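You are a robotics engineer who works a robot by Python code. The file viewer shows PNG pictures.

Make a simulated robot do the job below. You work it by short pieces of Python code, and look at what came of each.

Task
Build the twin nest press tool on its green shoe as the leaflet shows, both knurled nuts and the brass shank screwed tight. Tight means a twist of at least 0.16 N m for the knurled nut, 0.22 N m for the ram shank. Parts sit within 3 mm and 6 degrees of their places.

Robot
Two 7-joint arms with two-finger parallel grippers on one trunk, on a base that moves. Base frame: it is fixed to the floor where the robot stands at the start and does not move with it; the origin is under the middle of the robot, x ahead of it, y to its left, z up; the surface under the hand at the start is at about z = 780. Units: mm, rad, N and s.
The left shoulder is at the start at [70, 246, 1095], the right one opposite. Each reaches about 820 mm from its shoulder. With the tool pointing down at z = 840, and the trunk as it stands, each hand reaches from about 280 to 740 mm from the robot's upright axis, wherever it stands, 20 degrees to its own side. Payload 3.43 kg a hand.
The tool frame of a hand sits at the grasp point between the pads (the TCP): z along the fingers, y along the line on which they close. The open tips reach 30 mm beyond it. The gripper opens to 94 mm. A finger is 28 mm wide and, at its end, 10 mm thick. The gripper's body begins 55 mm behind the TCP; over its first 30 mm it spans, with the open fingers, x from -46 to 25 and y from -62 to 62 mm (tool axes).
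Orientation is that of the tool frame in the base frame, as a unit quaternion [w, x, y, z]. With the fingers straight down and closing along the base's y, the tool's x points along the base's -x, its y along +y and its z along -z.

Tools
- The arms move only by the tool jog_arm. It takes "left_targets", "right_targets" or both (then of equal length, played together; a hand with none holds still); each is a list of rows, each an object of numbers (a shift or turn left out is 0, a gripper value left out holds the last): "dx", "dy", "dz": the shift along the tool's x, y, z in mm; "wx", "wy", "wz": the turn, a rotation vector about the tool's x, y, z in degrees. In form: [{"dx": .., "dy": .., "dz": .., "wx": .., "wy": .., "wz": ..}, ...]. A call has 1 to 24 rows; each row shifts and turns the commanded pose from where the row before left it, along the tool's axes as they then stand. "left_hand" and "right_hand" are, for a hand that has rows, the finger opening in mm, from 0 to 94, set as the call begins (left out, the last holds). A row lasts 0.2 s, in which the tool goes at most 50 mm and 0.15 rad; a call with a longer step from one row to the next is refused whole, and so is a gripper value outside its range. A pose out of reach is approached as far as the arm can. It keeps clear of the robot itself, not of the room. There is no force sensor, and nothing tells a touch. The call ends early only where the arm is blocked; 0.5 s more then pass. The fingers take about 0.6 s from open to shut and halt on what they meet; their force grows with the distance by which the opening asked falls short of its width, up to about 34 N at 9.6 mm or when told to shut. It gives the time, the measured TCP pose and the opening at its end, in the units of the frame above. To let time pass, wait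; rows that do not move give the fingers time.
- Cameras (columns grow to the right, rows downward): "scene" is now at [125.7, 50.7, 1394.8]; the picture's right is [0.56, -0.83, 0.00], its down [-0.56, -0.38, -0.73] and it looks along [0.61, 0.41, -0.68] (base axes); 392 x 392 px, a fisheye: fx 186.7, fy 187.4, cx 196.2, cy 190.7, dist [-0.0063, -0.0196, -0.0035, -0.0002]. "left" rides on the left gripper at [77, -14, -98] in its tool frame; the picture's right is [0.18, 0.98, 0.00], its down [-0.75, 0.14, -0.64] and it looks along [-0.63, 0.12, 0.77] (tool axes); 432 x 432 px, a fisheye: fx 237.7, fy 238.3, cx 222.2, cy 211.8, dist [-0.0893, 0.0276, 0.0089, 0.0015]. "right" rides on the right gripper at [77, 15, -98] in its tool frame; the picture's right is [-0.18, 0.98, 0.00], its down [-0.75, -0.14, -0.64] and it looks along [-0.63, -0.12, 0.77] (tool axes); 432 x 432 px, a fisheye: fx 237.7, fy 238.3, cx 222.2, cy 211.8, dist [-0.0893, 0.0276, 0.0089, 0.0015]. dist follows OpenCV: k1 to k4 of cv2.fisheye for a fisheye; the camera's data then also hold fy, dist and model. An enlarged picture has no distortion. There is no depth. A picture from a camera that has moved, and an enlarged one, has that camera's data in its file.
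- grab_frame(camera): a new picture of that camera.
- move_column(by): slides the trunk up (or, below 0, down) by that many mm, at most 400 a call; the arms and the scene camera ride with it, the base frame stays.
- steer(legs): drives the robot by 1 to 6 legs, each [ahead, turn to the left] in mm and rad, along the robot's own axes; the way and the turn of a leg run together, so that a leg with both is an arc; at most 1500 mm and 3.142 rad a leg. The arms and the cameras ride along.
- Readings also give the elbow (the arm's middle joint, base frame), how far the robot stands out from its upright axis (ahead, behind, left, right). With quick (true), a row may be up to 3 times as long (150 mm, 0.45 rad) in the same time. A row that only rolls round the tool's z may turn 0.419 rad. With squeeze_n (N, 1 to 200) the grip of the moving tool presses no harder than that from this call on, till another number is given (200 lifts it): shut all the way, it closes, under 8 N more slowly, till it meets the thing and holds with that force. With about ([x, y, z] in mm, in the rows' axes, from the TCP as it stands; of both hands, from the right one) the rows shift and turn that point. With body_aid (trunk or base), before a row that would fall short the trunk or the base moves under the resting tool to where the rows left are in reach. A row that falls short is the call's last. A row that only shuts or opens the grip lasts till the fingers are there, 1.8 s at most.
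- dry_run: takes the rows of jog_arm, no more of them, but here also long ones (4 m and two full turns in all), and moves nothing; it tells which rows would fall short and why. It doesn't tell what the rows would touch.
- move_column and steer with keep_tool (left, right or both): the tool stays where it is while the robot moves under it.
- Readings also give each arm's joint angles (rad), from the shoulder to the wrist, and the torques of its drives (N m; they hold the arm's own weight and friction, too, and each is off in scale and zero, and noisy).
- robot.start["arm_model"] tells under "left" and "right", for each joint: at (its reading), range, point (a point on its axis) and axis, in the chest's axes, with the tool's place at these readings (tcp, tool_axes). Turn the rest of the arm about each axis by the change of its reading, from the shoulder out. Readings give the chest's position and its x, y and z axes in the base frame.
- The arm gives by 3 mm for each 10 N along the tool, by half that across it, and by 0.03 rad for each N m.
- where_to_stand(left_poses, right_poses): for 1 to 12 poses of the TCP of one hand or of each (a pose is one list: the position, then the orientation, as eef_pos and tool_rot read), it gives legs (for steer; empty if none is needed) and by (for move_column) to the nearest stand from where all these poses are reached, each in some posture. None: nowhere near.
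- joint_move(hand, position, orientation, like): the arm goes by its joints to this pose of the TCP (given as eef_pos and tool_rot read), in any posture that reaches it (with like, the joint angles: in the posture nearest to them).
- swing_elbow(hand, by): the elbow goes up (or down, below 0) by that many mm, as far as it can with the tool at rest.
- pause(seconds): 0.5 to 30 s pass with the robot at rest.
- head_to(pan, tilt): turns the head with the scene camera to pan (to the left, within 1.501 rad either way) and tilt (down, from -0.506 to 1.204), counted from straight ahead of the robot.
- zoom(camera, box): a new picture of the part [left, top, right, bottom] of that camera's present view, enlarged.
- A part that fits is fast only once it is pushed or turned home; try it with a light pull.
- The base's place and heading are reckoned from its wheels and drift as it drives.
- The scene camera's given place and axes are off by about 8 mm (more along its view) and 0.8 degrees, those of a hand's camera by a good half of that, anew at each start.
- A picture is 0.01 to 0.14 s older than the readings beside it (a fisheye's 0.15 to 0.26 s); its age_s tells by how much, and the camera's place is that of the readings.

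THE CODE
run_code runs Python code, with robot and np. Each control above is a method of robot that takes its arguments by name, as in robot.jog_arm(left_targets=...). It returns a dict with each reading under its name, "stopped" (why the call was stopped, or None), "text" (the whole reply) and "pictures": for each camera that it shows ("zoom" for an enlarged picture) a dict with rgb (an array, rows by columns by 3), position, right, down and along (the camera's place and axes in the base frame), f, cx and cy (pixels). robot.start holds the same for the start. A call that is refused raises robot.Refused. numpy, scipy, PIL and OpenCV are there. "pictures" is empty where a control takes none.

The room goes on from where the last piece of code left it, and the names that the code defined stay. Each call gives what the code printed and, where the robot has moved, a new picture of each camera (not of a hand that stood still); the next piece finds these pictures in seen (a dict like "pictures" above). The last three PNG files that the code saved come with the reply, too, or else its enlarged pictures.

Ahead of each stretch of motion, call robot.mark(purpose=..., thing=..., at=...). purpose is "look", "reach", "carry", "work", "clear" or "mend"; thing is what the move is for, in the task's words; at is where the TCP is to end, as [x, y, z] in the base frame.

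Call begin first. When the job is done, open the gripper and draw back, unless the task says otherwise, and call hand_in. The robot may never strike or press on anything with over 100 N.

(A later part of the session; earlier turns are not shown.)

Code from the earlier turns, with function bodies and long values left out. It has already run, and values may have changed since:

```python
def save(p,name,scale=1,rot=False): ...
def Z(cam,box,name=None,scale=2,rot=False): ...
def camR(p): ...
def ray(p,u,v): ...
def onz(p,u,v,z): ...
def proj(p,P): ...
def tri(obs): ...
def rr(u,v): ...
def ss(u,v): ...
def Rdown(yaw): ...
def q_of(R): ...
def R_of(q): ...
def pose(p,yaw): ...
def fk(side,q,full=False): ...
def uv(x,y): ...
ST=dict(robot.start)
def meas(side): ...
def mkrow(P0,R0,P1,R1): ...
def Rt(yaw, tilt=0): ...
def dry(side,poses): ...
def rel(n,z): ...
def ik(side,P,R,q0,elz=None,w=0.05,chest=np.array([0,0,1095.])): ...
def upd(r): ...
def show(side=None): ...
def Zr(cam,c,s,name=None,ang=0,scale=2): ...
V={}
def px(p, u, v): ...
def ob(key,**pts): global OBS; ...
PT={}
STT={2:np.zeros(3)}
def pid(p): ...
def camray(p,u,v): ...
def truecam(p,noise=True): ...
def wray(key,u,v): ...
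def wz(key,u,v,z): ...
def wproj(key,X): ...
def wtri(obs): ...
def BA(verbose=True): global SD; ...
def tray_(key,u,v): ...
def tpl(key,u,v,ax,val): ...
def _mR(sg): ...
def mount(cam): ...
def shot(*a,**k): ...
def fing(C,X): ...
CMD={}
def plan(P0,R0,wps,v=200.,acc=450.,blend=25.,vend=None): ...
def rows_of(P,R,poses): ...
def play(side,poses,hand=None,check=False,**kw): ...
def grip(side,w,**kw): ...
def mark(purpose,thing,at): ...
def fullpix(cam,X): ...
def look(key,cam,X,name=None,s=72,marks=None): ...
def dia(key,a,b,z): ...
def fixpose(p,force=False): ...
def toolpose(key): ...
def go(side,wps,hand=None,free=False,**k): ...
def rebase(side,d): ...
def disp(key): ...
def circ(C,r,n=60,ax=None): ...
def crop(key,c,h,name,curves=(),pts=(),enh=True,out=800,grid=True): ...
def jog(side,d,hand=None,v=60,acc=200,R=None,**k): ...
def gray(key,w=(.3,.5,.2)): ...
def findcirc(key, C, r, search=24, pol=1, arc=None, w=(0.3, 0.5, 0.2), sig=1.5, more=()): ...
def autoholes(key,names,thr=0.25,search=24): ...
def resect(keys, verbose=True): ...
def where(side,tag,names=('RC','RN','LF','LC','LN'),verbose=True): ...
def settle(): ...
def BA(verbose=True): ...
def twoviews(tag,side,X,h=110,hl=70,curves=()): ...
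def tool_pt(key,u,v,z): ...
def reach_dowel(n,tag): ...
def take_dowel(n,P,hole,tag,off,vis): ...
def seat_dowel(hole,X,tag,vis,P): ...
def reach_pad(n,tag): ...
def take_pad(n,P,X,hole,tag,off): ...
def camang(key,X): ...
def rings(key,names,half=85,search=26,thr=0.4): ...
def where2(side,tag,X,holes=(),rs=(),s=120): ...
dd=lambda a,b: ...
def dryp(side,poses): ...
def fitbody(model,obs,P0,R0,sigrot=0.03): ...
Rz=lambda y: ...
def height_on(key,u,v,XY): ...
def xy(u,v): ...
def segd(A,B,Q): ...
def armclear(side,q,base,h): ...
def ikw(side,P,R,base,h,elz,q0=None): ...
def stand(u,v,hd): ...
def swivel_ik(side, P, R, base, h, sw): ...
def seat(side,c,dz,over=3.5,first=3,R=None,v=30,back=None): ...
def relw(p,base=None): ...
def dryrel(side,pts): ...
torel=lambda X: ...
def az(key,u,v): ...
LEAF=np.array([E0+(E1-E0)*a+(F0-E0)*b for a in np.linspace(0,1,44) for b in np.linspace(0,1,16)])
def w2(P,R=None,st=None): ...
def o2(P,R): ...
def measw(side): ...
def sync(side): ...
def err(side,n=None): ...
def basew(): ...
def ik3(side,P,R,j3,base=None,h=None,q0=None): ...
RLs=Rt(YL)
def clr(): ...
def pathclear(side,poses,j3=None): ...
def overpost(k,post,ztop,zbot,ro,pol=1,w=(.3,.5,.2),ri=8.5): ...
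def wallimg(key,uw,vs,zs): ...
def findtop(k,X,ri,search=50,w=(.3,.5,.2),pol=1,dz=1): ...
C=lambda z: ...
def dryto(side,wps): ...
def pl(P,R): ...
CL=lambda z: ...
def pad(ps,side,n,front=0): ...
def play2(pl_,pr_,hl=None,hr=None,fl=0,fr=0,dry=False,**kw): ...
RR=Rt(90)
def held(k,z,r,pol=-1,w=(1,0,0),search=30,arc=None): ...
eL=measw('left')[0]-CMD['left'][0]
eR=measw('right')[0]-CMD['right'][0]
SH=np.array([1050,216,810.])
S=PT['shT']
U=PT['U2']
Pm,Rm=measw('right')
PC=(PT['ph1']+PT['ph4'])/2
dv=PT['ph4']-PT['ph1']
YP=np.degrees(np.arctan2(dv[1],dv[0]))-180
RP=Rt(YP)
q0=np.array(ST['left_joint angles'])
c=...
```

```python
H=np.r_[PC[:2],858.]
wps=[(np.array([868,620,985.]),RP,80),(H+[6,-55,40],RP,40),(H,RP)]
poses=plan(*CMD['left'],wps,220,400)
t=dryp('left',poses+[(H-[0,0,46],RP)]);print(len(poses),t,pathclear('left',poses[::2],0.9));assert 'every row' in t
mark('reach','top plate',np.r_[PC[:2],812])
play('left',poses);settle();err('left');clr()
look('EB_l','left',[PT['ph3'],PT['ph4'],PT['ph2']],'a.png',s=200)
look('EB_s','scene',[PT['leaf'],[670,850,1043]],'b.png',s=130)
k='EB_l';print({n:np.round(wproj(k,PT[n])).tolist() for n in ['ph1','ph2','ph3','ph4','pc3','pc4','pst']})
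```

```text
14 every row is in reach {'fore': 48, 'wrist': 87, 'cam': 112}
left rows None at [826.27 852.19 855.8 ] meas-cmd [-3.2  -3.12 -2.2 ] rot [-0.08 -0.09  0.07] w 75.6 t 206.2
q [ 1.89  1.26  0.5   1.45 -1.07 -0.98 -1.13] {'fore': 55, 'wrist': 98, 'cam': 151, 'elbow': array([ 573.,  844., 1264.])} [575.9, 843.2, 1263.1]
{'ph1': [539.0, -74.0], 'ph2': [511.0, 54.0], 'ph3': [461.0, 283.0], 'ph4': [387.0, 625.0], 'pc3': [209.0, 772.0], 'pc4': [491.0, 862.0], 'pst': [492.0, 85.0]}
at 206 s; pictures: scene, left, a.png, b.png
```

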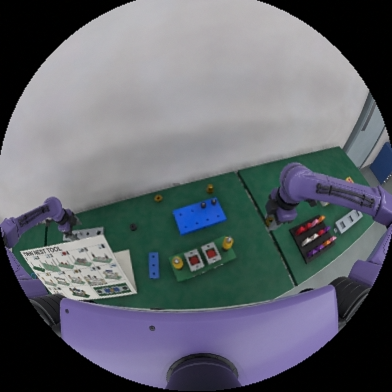

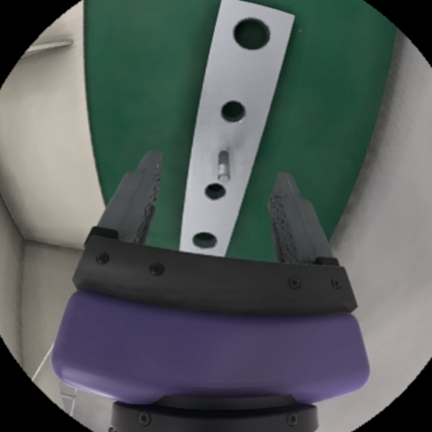

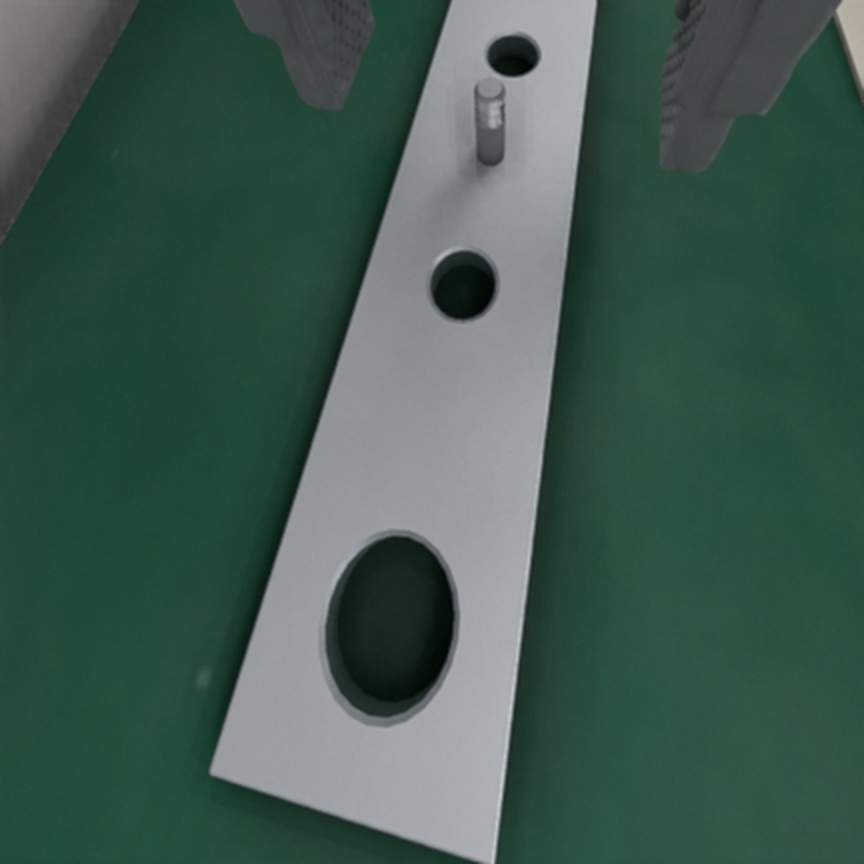

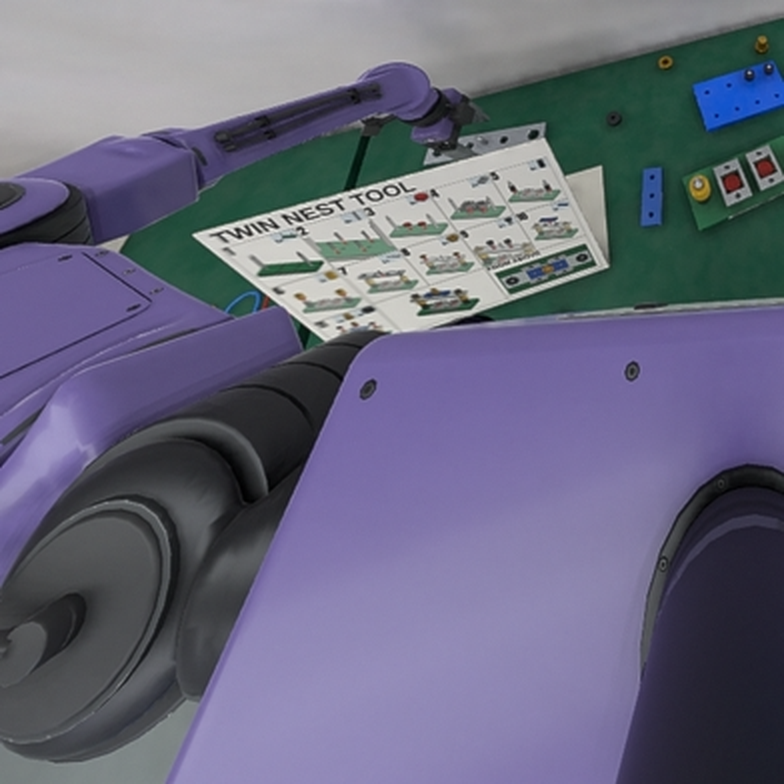

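```python
look('EB_l2','left',[PT['ph1'],PT['ph2'],PT['pst']],None,s=110)
look('EB_l3','left',[PT['ph4']],None,s=90)
look('EB_l4','left',[PT['ph3']],None,s=90)
res={}
for k,n,r_ in [('EB_l2','ph1',12.3),('EB_l2','ph2',8.3),('EB_l4','ph3',8.3),('EB_l3','ph4',12.3)]:
    e_,X_=findtop(k,PT[n],r_,search=30);res[n]=(e_,X_)
crop('EB_l2',(432,432),400,'a.png',[circ(res['ph1'][1]-[0,0,1],12.3),circ(res['ph2'][1]-[0,0,1],8.3),circ(PT['pst'],3.5)])
crop('EB_l3',(432,432),400,'b.png',[circ(res['ph4'][1]-[0,0,1],12.3),circ(res['ph4'][1],13.3),circ(res['ph4'][1]-[0,0,13],12.3)])
crop('EB_l4',(432,432),400,'c.png',[circ(res['ph3'][1]-[0,0,1],8.3),circ(res['ph3'][1],9.3),circ(res['ph3'][1]-[0,0,13],8.3)])
```

```text
found [ 2.5 -3. ] 0.78 in tool [-96.08   3.2   62.96] at [839.63 757.19 793.02]
found [ 2.25 -3.  ] 0.87 in tool [-34.07   3.4   62.93] at [833.14 818.86 793.02]
found [ 1.75 -2.5 ] 0.93 in tool [37.88  3.7  62.89] at [825.66 890.42 793.02]
found [ 1.75 -6.  ] 0.85 in tool [100.03   3.88  62.85] at [819.13 952.22 793.02]
at 206 s; pictures: a.png, b.png, c.png
```

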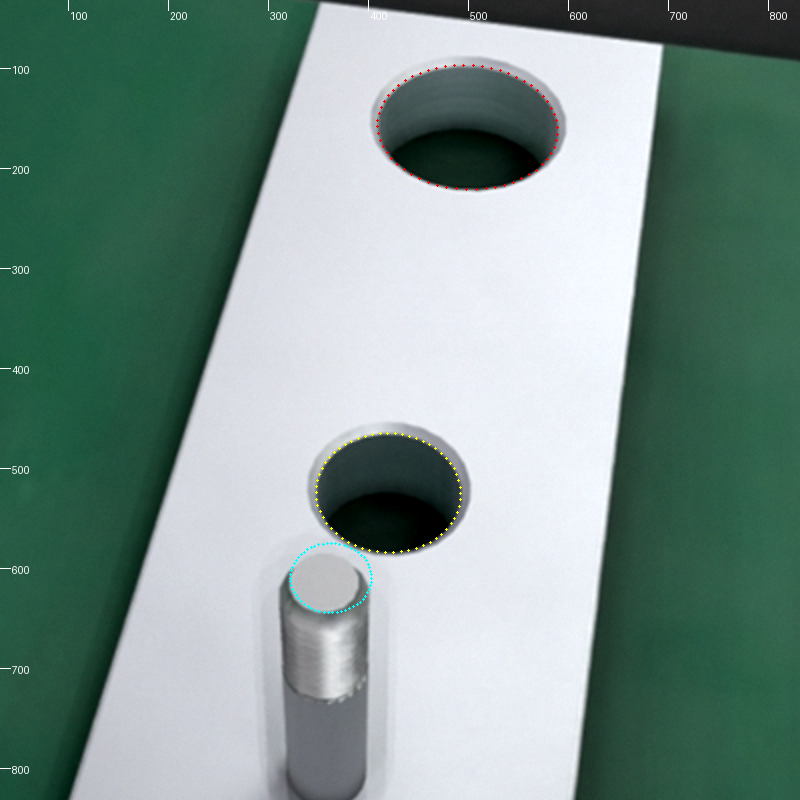

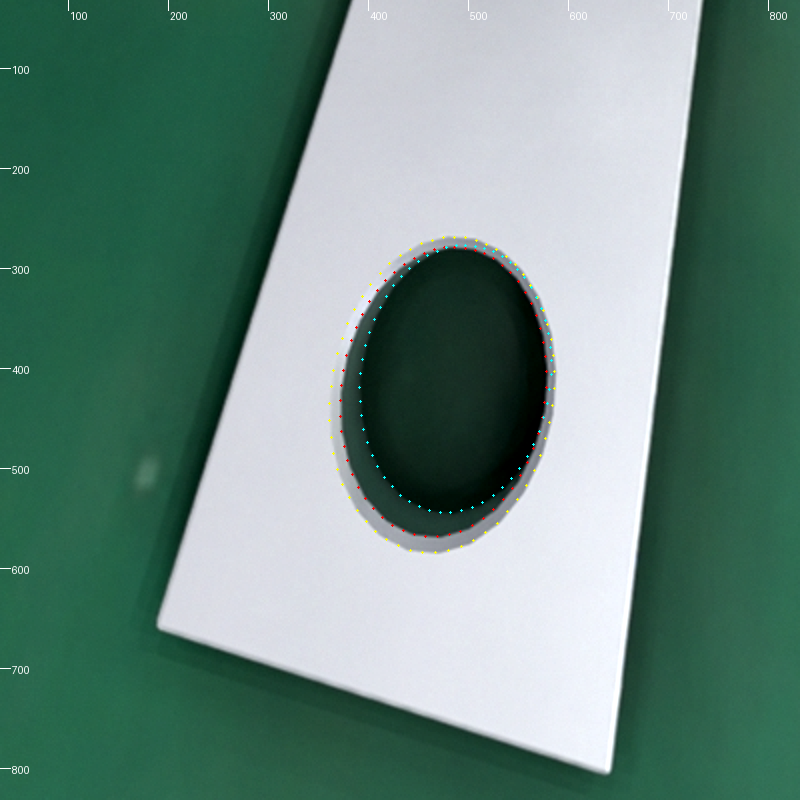

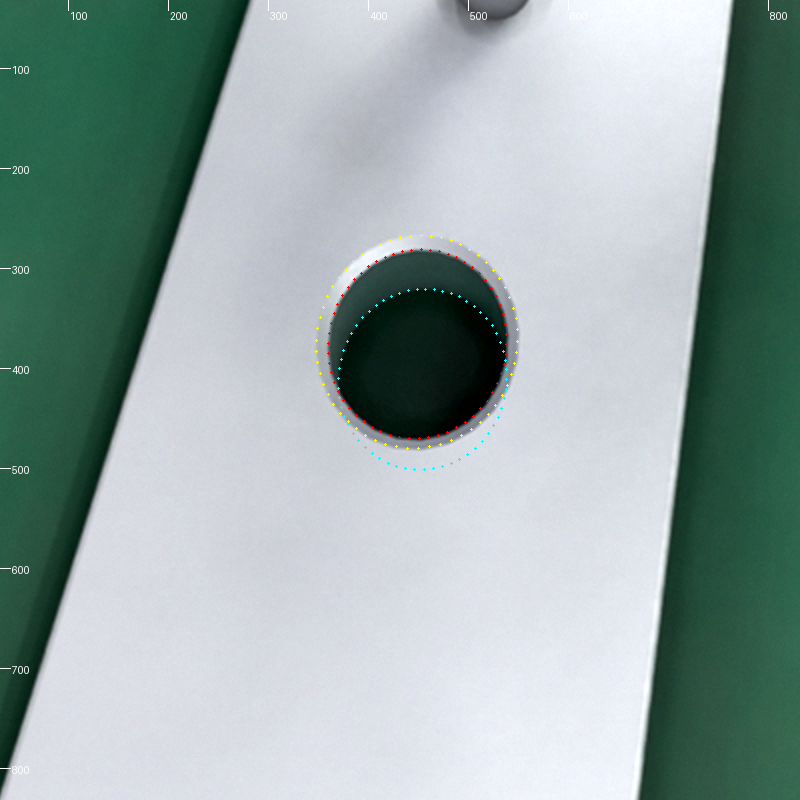

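```python
d=RP@np.array([1.95,3.55,43.3])
P0=CMD['left'][0].copy()
play('left',plan(P0,RP,[(P0+[d[0],d[1],-20],RP,10),(P0+d,RP)],80,200));err('left');clr()
grip('left',0)
def plate_shots(tag):
    P,R=measw('left');Xs={n:P+R@[x,0,20] for n,x in [('ph2',-36),('ph3',36),('ph4',98),('ph1',-98)]}
    look(tag+'a','left',[Xs['ph2'],P+R@[0,0,0]],None,s=130);look(tag+'b','left',[Xs['ph3']],None,s=100);look(tag+'c','left',[Xs['ph4']],None,s=110)
    return Xs
Xs=plate_shots('EC_l')
for k,n,r_ in [('EC_la','ph2',8.3),('EC_lb','ph3',8.3),('EC_lc','ph4',12.3)]:
    X=Xs[n].copy();X[2]=793.0;e_,X_=findtop(k,X,r_,search=50);res[n]=(e_,X_)
crop('EC_la',(432,432),432,'a.png',[circ(res['ph2'][1]-[0,0,1],8.3)],enh=False)
crop('EC_lc',(432,432),432,'b.png',[circ(res['ph4'][1]-[0,0,1],12.3),circ(res['ph4'][1],13.3)])
```

```text
left rows None at [830.74 856.52 813.1 ] meas-cmd [-2.05 -1.11 -1.6 ] rot [0.   0.   0.07] w 75.6 t 207.6
q [ 1.7   1.15  0.55  1.31 -0.96 -0.84 -1.25] {'fore': 42, 'wrist': 108, 'cam': 176, 'elbow': array([ 604.,  829., 1248.])} [604.8, 826.9, 1243.0]
left rows None at [830.95 855.22 814.  ] meas-cmd [-1.84 -2.4  -0.7 ] rot [-0.09  0.08  0.16] w 49.9 t 208.7
found [2.75 0.5 ] 0.57 in tool [-36.03  -0.04  20.06] at [834.5  819.38 793.  ]
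found [ 2.5  -4.75] 0.88 in tool [35.57  0.17 20.04] at [826.96 890.58 793.  ]
found [ 0.25 -7.5 ] 0.74 in tool [97.43  0.4  20.02] at [820.5  952.11 793.  ]
at 209 s; pictures: scene, left, a.png, b.png
```

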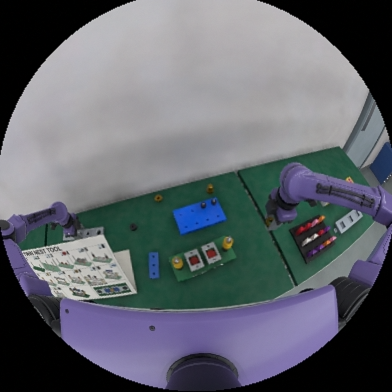

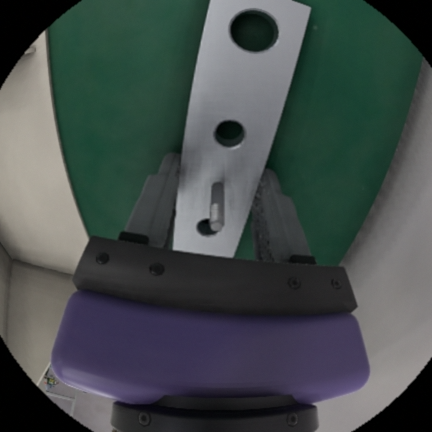

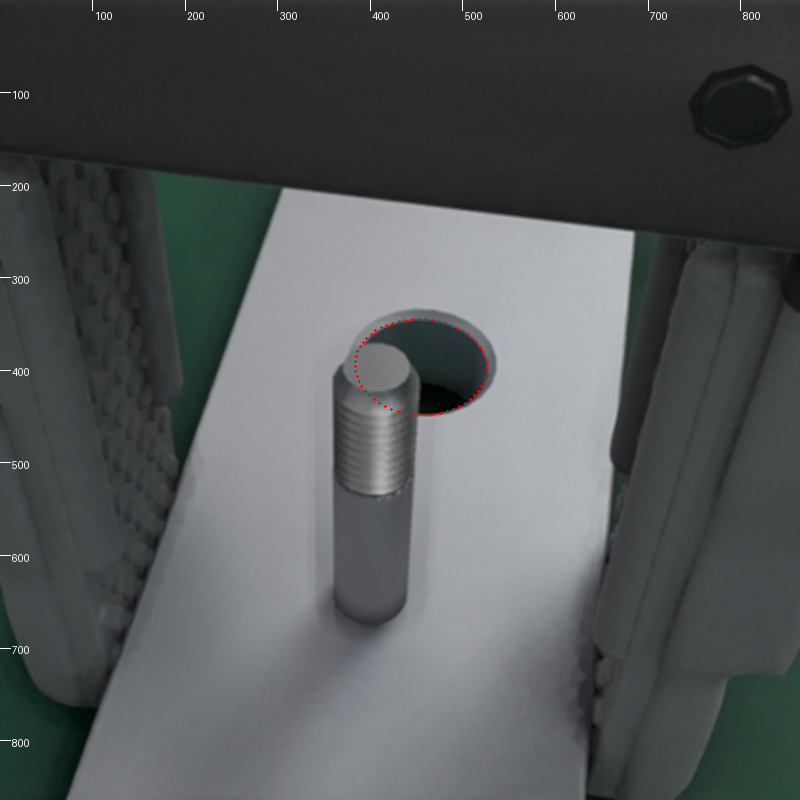

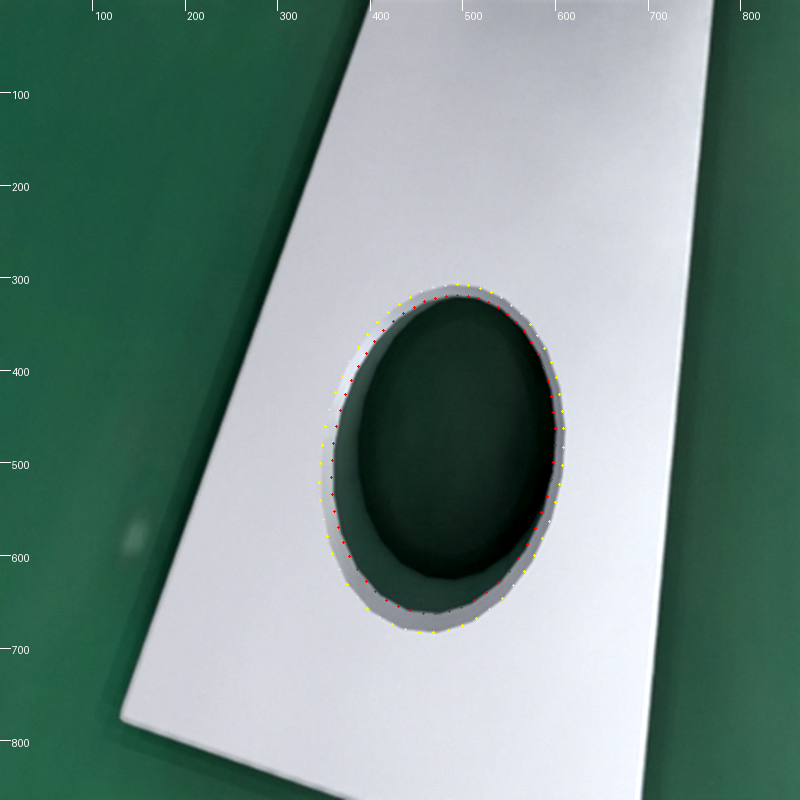

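```python
dv=PT['PL']-PT['PR'];YT=np.degrees(np.arctan2(dv[1],dv[0]))-180;CT=(PT['PL']+PT['PR'])/2;print(YT,CT)
P0=CMD['left'][0].copy();RT=Rt(YT+0.1)
H=np.r_[CT[:2],973.]+[1.0,1.5,0]
wps=[(P0+[1,-2,45],RP,25),(np.array([862,610,950.]),RP,90),(np.array([825,400,995.]),Rt(-78),80),(H+[22,20,12],RT,20),(H,RT)]
poses=plan(*CMD['left'],wps,200,350)
t=dryp('left',(poses+[(H-[0,0,50],RT)])[:24]);print(len(poses),t,pathclear('left',poses[::2],0.6));assert 'every row' in t
mark('carry','top plate',np.r_[CT[:2],925])
play('left',poses);settle();err('left');clr()
Xs=plate_shots('ED_l')
save(V['ED_lc'],'a.png',2,True)
look('ED_r','right',np.r_[PT['PR'][:2],935],'b.png',s=90)
look('ED_s','scene',np.r_[CT[:2],935],'c.png',s=100)
```

```text
-72.29226392595695 [703.66 290.38 929.99]
20 every row is in reach {'fore': 42, 'wrist': 73, 'cam': 82}
left rows None at [702.5  288.05 972.1 ] meas-cmd [-2.15 -3.83 -0.9 ] rot [-0.03  0.16  0.14] w 49.9 t 213.8
q [ 2.15 -0.04  0.9   2.01 -0.94 -0.89  0.68] {'fore': 242, 'wrist': 235, 'cam': 188, 'elbow': array([ 710.,  533., 1394.])} [710.1, 530.4, 1395.7]
at 214 s; pictures: scene, left, a.png, b.png, c.png
```

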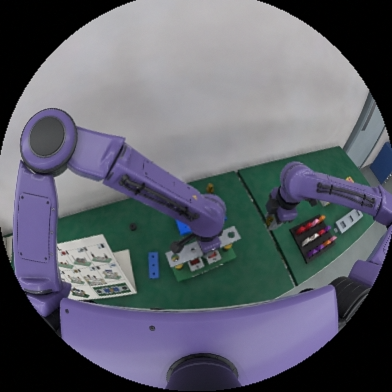

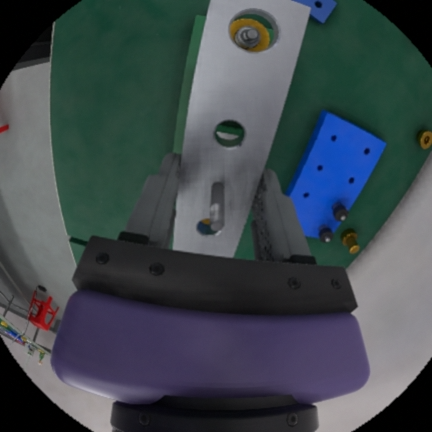

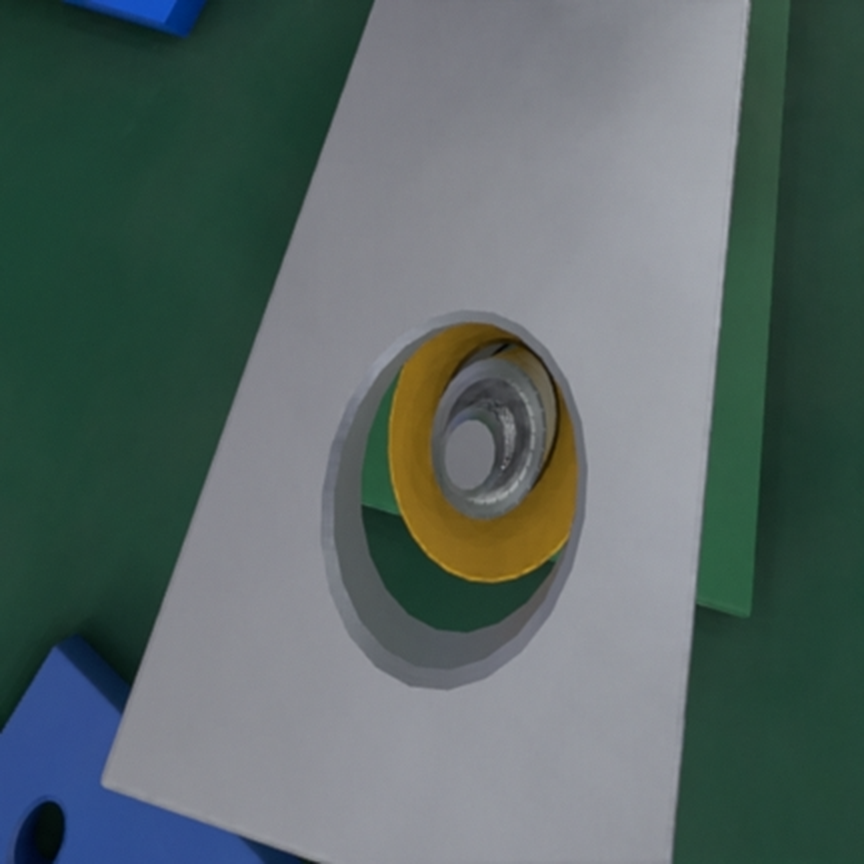

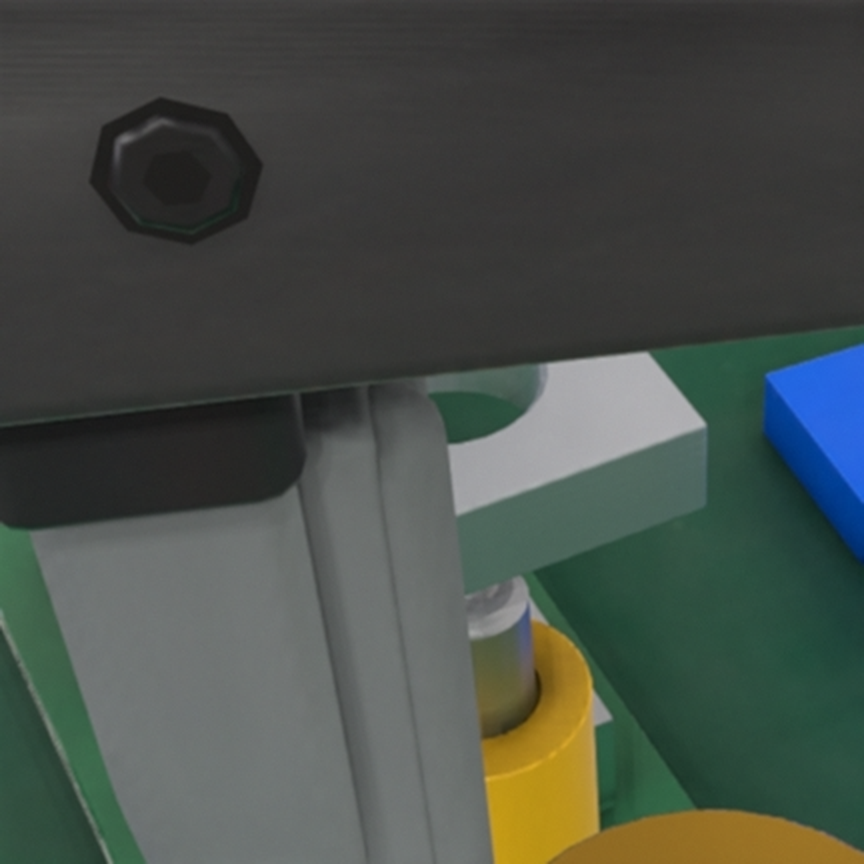

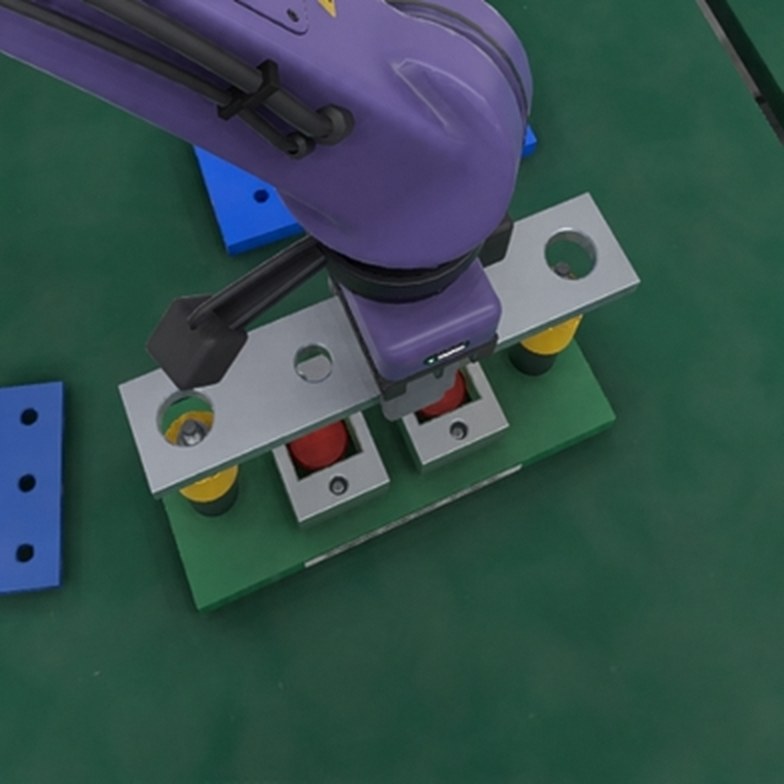

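```python
look('ED_ld','left',[PT['T1'],PT['T4'],PT['U1']],'a.png',s=130)
k='ED_ld';print({n:np.round(wproj(k,PT[n])).tolist() for n in ['T1','T2','T3','T4','tNL','tFL','U1','U2']})
look('ED_sL','scene',np.r_[PT['PL'][:2],940],'b.png',s=65)
look('ED_sR','scene',np.r_[PT['PR'][:2],940],'c.png',s=65)
for k in ['ED_sL','ED_sR','ED_lc','ED_r']: print(k,{n:np.round(wproj(k,PT[n])).tolist() for n in ['PL','PR','Lh1','Rh1','sNL','sNR','st2']})
```

```text
{'T1': [437.0, 690.0], 'T2': [539.0, 521.0], 'T3': [623.0, 383.0], 'T4': [693.0, 268.0], 'tNL': [456.0, 837.0], 'tFL': [40.0, 713.0], 'U1': [409.0, 270.0], 'U2': [499.0, 161.0]}
ED_sL {'PL': [418.0, 359.0], 'PR': [979.0, 122.0], 'Lh1': [642.0, 447.0], 'Rh1': [823.0, 364.0], 'sNL': [433.0, 632.0], 'sNR': [1059.0, 346.0], 'st2': [176.0, 443.0]}
ED_sR {'PL': [-243.0, 624.0], 'PR': [357.0, 371.0], 'Lh1': [-4.0, 718.0], 'Rh1': [190.0, 630.0], 'sNL': [-227.0, 917.0], 'sNR': [443.0, 611.0], 'st2': [-503.0, 714.0]}
ED_lc {'PL': [465.0, 465.0], 'PR': [691.0, -568.0], 'Lh1': [705.0, 101.0], 'Rh1': [732.0, -160.0], 'sNL': [748.0, 622.0], 'sNR': [809.0, -333.0], 'st2': [168.0, 1007.0]}
ED_r {'PL': [21.0, -145.0], 'PR': [455.0, 488.0], 'Lh1': [93.0, 518.0], 'Rh1': [218.0, 752.0], 'sNL': [-97.0, 401.0], 'sNR': [299.0, 1267.0], 'st2': [212.0, 175.0]}
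at 214 s; pictures: a.png, b.png, c.png
```

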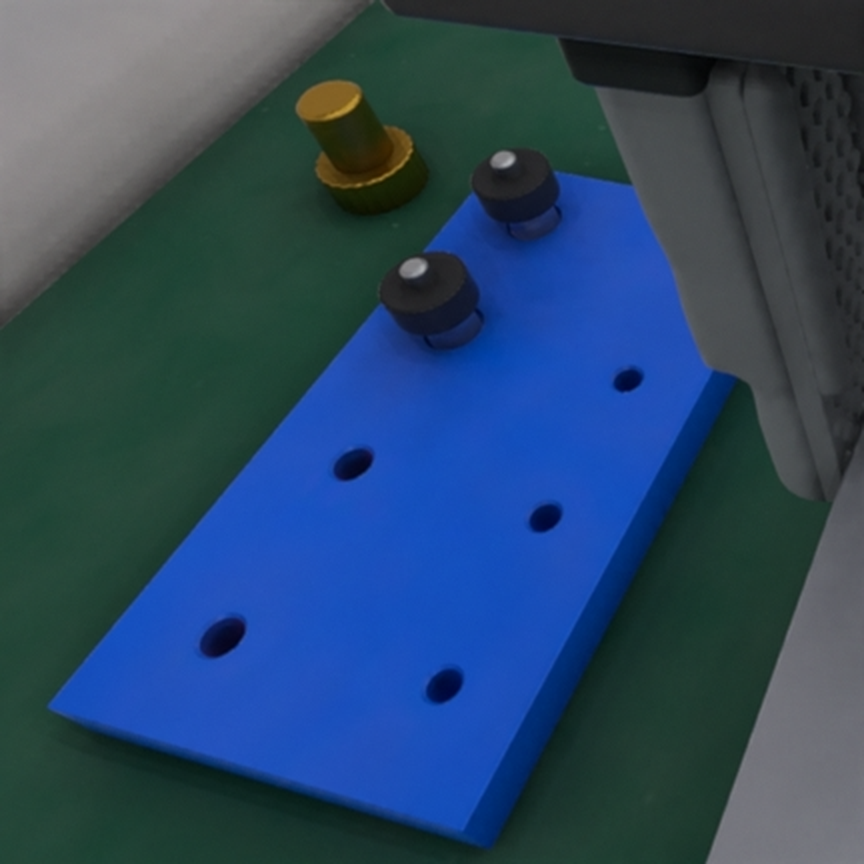

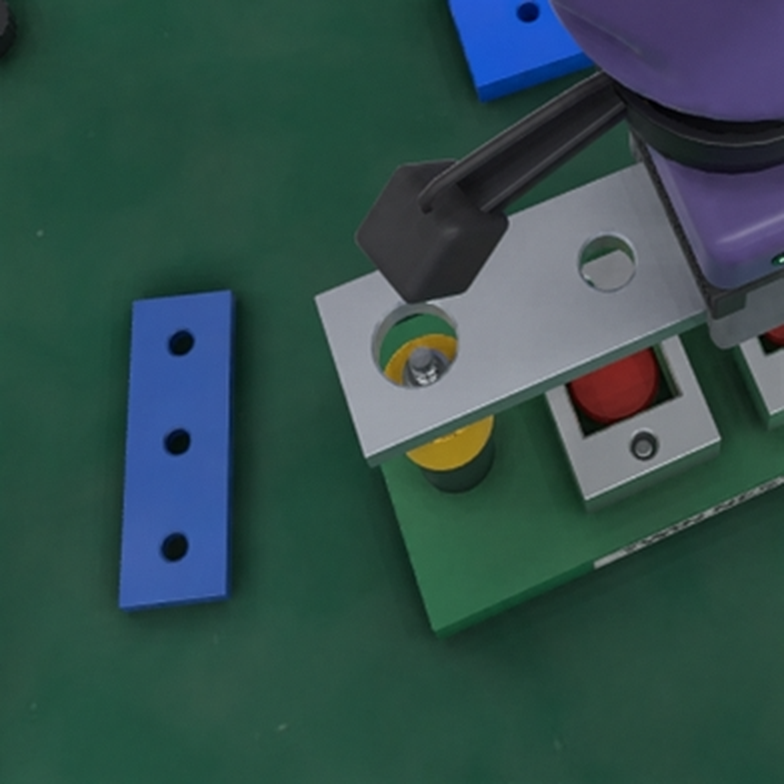

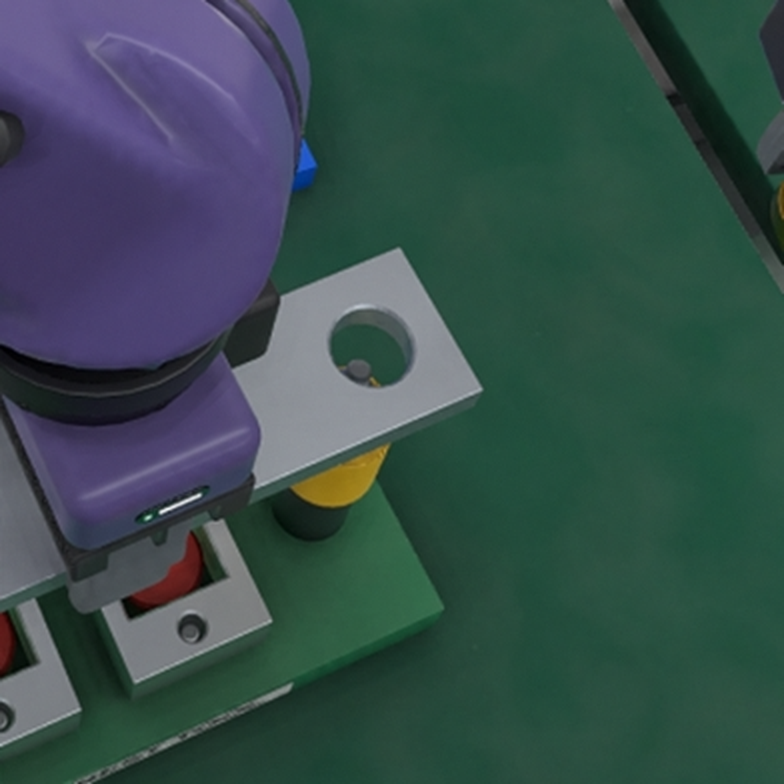

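```python
ob('ED_ld',T1=(444.5,685),T2=(545.5,517.5),T3=(628,380),tNL=(465,831),tFL=(48,708),U1=(413,267),U2=(503,158),shT=(327,99))
ob('ED_lc',PL=(470,456),sNL=(751,614))
ob('ED_sL',PL=(420,357.5),Lh1=(644,445),sNL=(435,630),st1=(174.5,547),st2=(177,441),st3=(181,342.5))
ob('ED_sR',PR=(357.5,368.5),Rh1=(191.5,628),sNR=(444,608))
P,R=resect(['ED_lc']);resect(['ED_sL'])
PLATE={'h4':[98,0,0],'h3':[36,0,0],'h2':[-36,0,0],'h1':[-98,0,0],'cLF':[122,-24.5,0],'cLN':[122,24.5,0],'cRF':[-122,-24.5,0],'cRN':[-122,24.5,0]}
def platefit(items,extra,P0):
    obs=[]
    R0=Rz(YT+180)
    for k,n,r_ in items:
        X=P0+R0@np.array(PLATE[n],float);s,v=findcirc(k,X-[0,0,1],r_,40 if V[k]['cam']!='scene' else 12,pol=0 if V[k]['cam']=='scene' else 1)
        q=wproj(k,X)+s;print(k,n,s,'%.2f'%v,q);obs.append((k,n,q[0],q[1]))
    Pp,Rp=fitbody(PLATE,obs+extra,P0,R0)
    print('PL-h4',PT['PL']-(Pp+Rp@PLATE['h4']),'PR-h1',PT['PR']-(Pp+Rp@PLATE['h1']))
    return Pp,Rp
P0=P+R@[-.4,0,20.5]
Pp,Rp=platefit([('ED_lc','h4',12.3),('ED_lb','h3',8.3)],[('ED_sL','h4',416,345),('ED_sL','h3',607.5,262),('ED_sR','h1',371.5,345.5),('ED_sL','cLF',315,297),('ED_sL','cLN',365,458),('ED_sR','cRF',399,248),('ED_sR','cRN',482,390),('ED_r','cRF',706,426),('ED_lc','cLF',103,780)],P0)
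hc=lambda n,r_,dz=0:circ(Pp+Rp@PLATE[n]-[0,0,dz],r_)
crop('ED_lc',(450,500),260,'a.png',[hc('h4',13.3),hc('h4',12.3,1),hc('h4',12.3,13),circ(PT['PLs'],8),circ(PT['PL'],3)])
crop('ED_sR',(380,350),120,'b.png',[hc('h1',13.3),circ(PT['PR'],3)])
print(P0)
```

```text
resect left [702.79 290.02 971.45] n 10 chi2 20.4 true-cmd [-1.86 -1.86 -1.55]
ED_lc h4 [ 1.75 -1.5 ] 0.46 [454.94 481.26]
ED_lb h3 [ 1.   -3.75] 0.65 [416.69 403.55]
body [703.09 289.43 950.31] yaw,pitch,roll [107.82  -0.25  -0.1 ] chi2 16.4 n 11
PL-h4 [  0.81   0.83 -20.74] PR-h1 [  0.33   1.08 -19.91]
[702.9  289.71 950.95]
at 214 s; pictures: a.png, b.png
```

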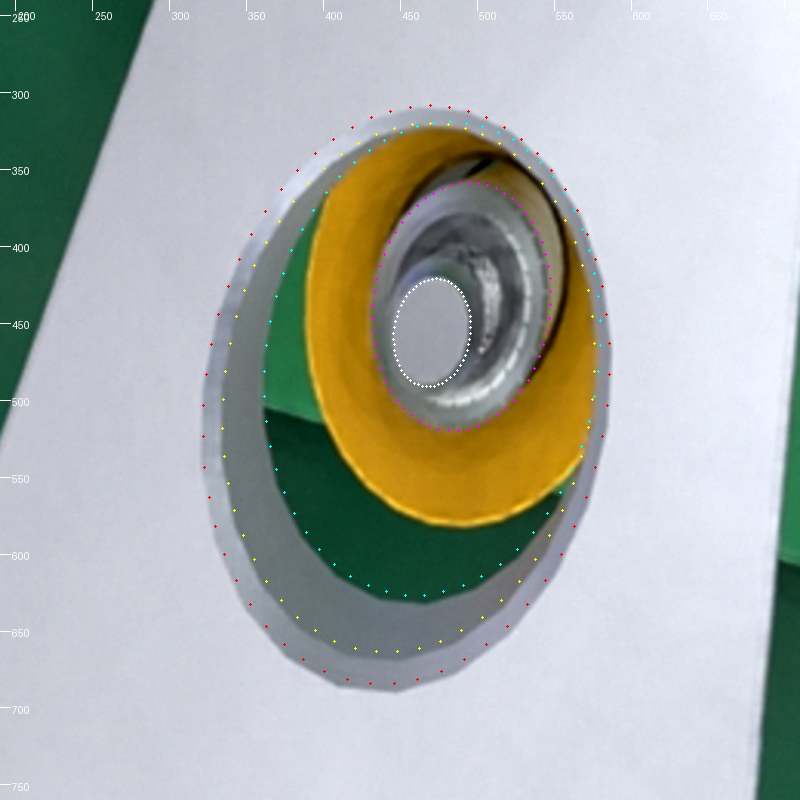

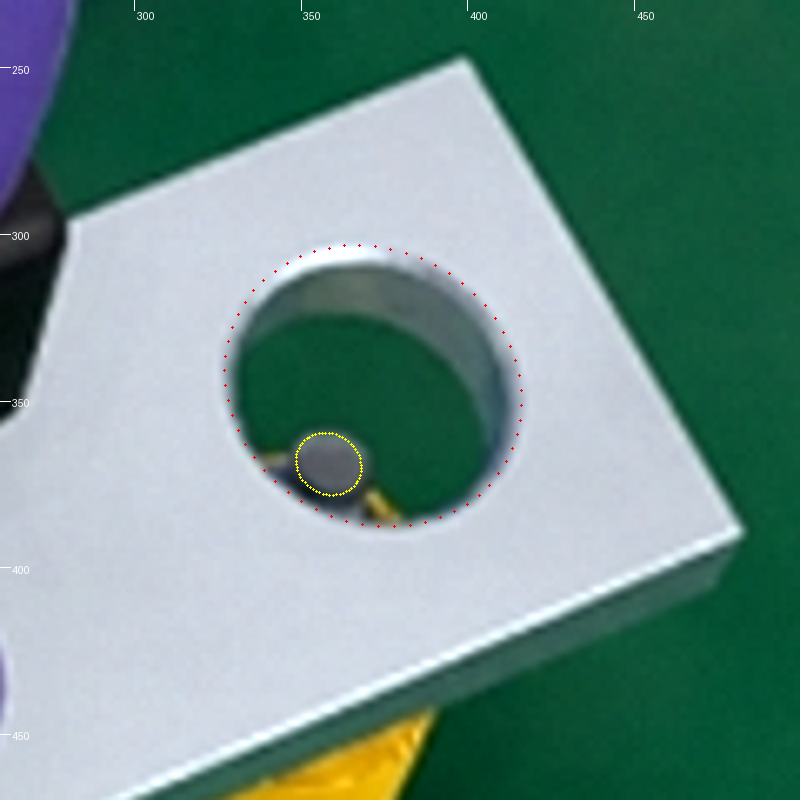

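```python
jog('left',[0.6,0.8,-42.5],v=60,acc=150);settle()
Xs=plate_shots('EE_l')
save(V['EE_lc'],'a.png',2,True)
look('EE_r','right',np.r_[PT['PR'][:2],910],'b.png',s=90)
look('EE_sL','scene',np.r_[PT['PL'][:2],910],None,s=65)
look('EE_sR','scene',np.r_[PT['PR'][:2],910],'c.png',s=65)
for k in ['EE_sL','EE_sR','EE_lc','EE_r']: print(k,{n:np.round(wproj(k,PT[n])).tolist() for n in ['PL','PR','Lh1','Rh1','sNL','sNR','st2']})
```

```text
left rows 6 at [704.31 287.67 930.1 ] meas-cmd [-0.95 -5.02 -0.4 ] rot [-0.03  0.16  0.14] w 49.9 t 215.3
EE_sL {'PL': [408.0, 332.0], 'PR': [962.0, 97.0], 'Lh1': [629.0, 418.0], 'Rh1': [808.0, 337.0], 'sNL': [422.0, 602.0], 'sNR': [1041.0, 319.0], 'st2': [168.0, 414.0]}
EE_sR {'PL': [-224.0, 586.0], 'PR': [371.0, 335.0], 'Lh1': [13.0, 679.0], 'Rh1': [205.0, 592.0], 'sNL': [-209.0, 876.0], 'sNR': [456.0, 573.0], 'st2': [-482.0, 675.0]}
EE_lc {'PL': [416.0, 552.0], 'PR': [716.0, -707.0], 'Lh1': [732.0, 71.0], 'Rh1': [760.0, -220.0], 'sNL': [790.0, 696.0], 'sNR': [840.0, -397.0], 'st2': [67.0, 1193.0]}
EE_r {'PL': [-6.0, -306.0], 'PR': [437.0, 339.0], 'Lh1': [67.0, 370.0], 'Rh1': [195.0, 609.0], 'sNL': [-126.0, 251.0], 'sNR': [278.0, 1133.0], 'st2': [189.0, 21.0]}
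at 216 s; pictures: scene, left, a.png, b.png, c.png
```

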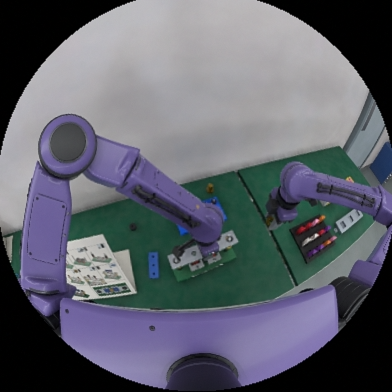

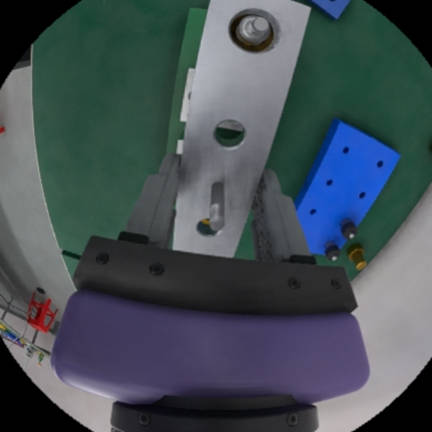

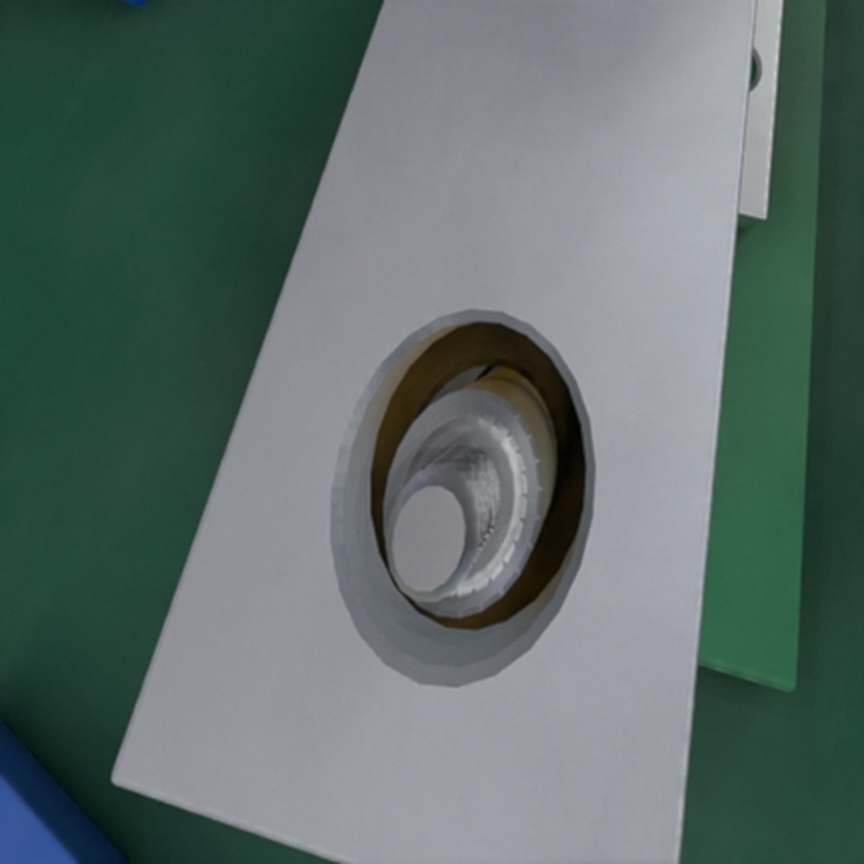

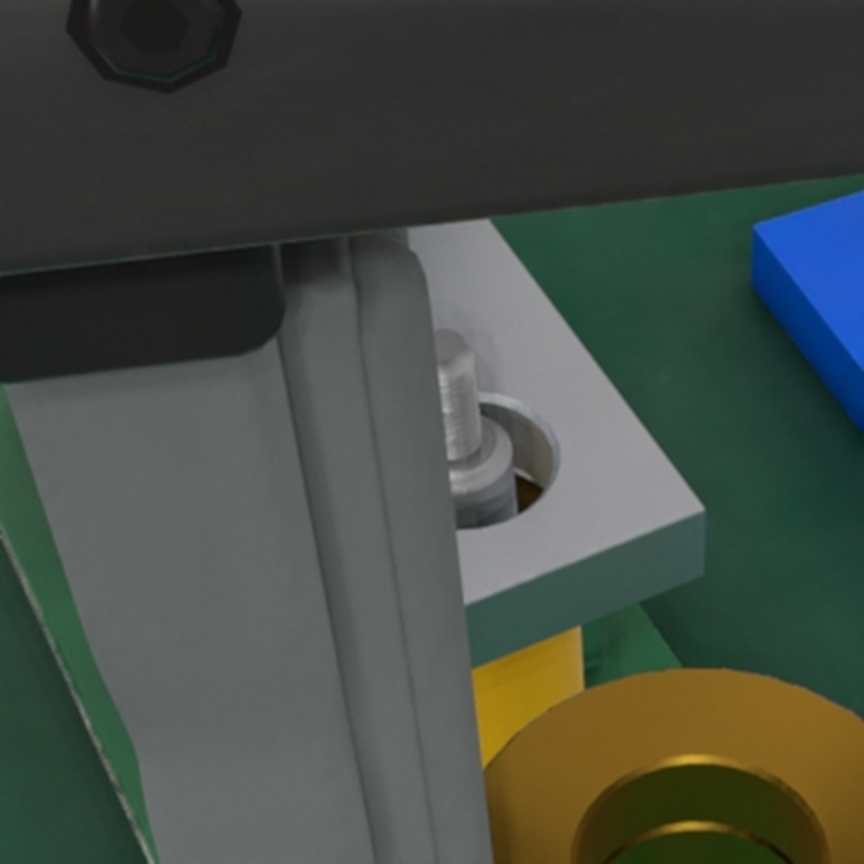

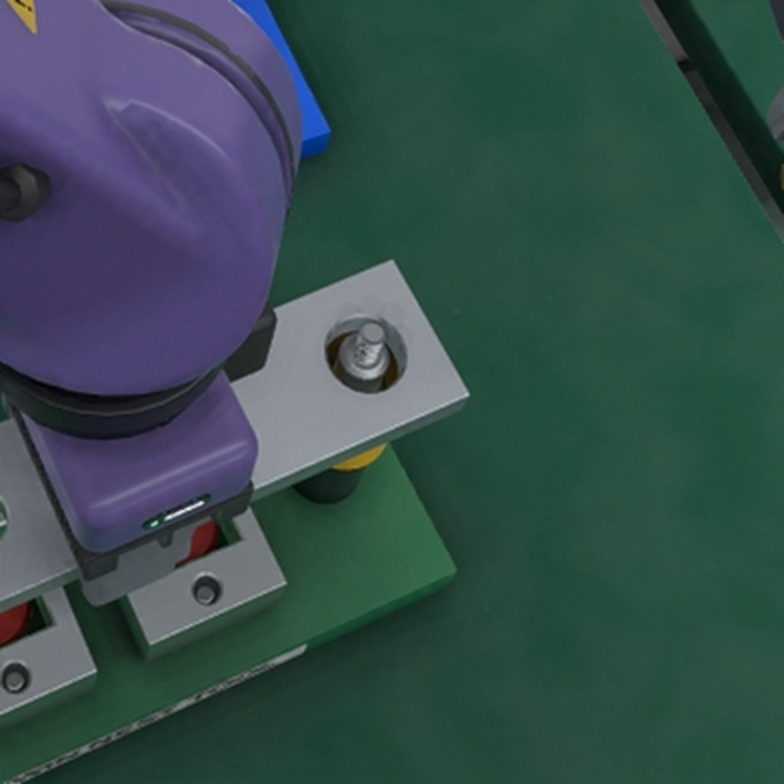

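```python
ob('EE_lc',PL=(428,538),sNL=(795,688),Lc1=(768,218))
ob('EE_sR',PR=(372,332.5),Rh1=(206.5,590),sNR=(457,570),Lh1=(15,677))
ob('EE_r',PR=(449,341))
k='EE_lc';P,R=resect([k])
s,v=findcirc(k,PT['PLs'],8,14,pol=-1);print(s,v)
resect(['EE_sR'])
P0=P+R@[-.4,0,20.5]
Pp,Rp=platefit([('EE_lb','h3',8.3)],[('EE_lc','h4',465,480),('EE_sR','h1',365.5,352.5),('EE_sR','cRF',392,260),('EE_sR','cRN',469,395),('EE_r','cRF',705,512),('EE_lc','cLF',112,778)],P0)
crop('EE_lc',(450,500),260,'a.png',[hc('h4',13.3),hc('h4',12.3,1),hc('h4',12.3,13),circ(PT['PLs'],8),circ(PT['PL'],3)])
crop('EE_sR',(380,350),120,'b.png',[hc('h1',13.3),circ(PT['PR'],3),circ(PT['PRs'],8)])
crop('EE_r',(520,460),200,'c.png',[hc('h1',13.3),circ(PT['PR'],3),circ(PT['PRs'],8)])
print(P0)
```

```text
resect left [704.44 289.88 929.69] n 3 chi2 6.8 true-cmd [-0.81 -2.8  -0.81]
[-0.5  0. ] 0.6570503106883634
EE_lb h3 [ 0.75 -2.5 ] 0.43 [428.94 392.85]
body [704.88 289.26 908.54] yaw,pitch,roll [107.92  -0.26  -0.11] chi2 13.3 n 7
PL-h4 [-0.83  1.05 21.02] PR-h1 [-1.62  1.2  21.88]
[704.53 289.52 909.19]
at 216 s; pictures: a.png, b.png, c.png
```

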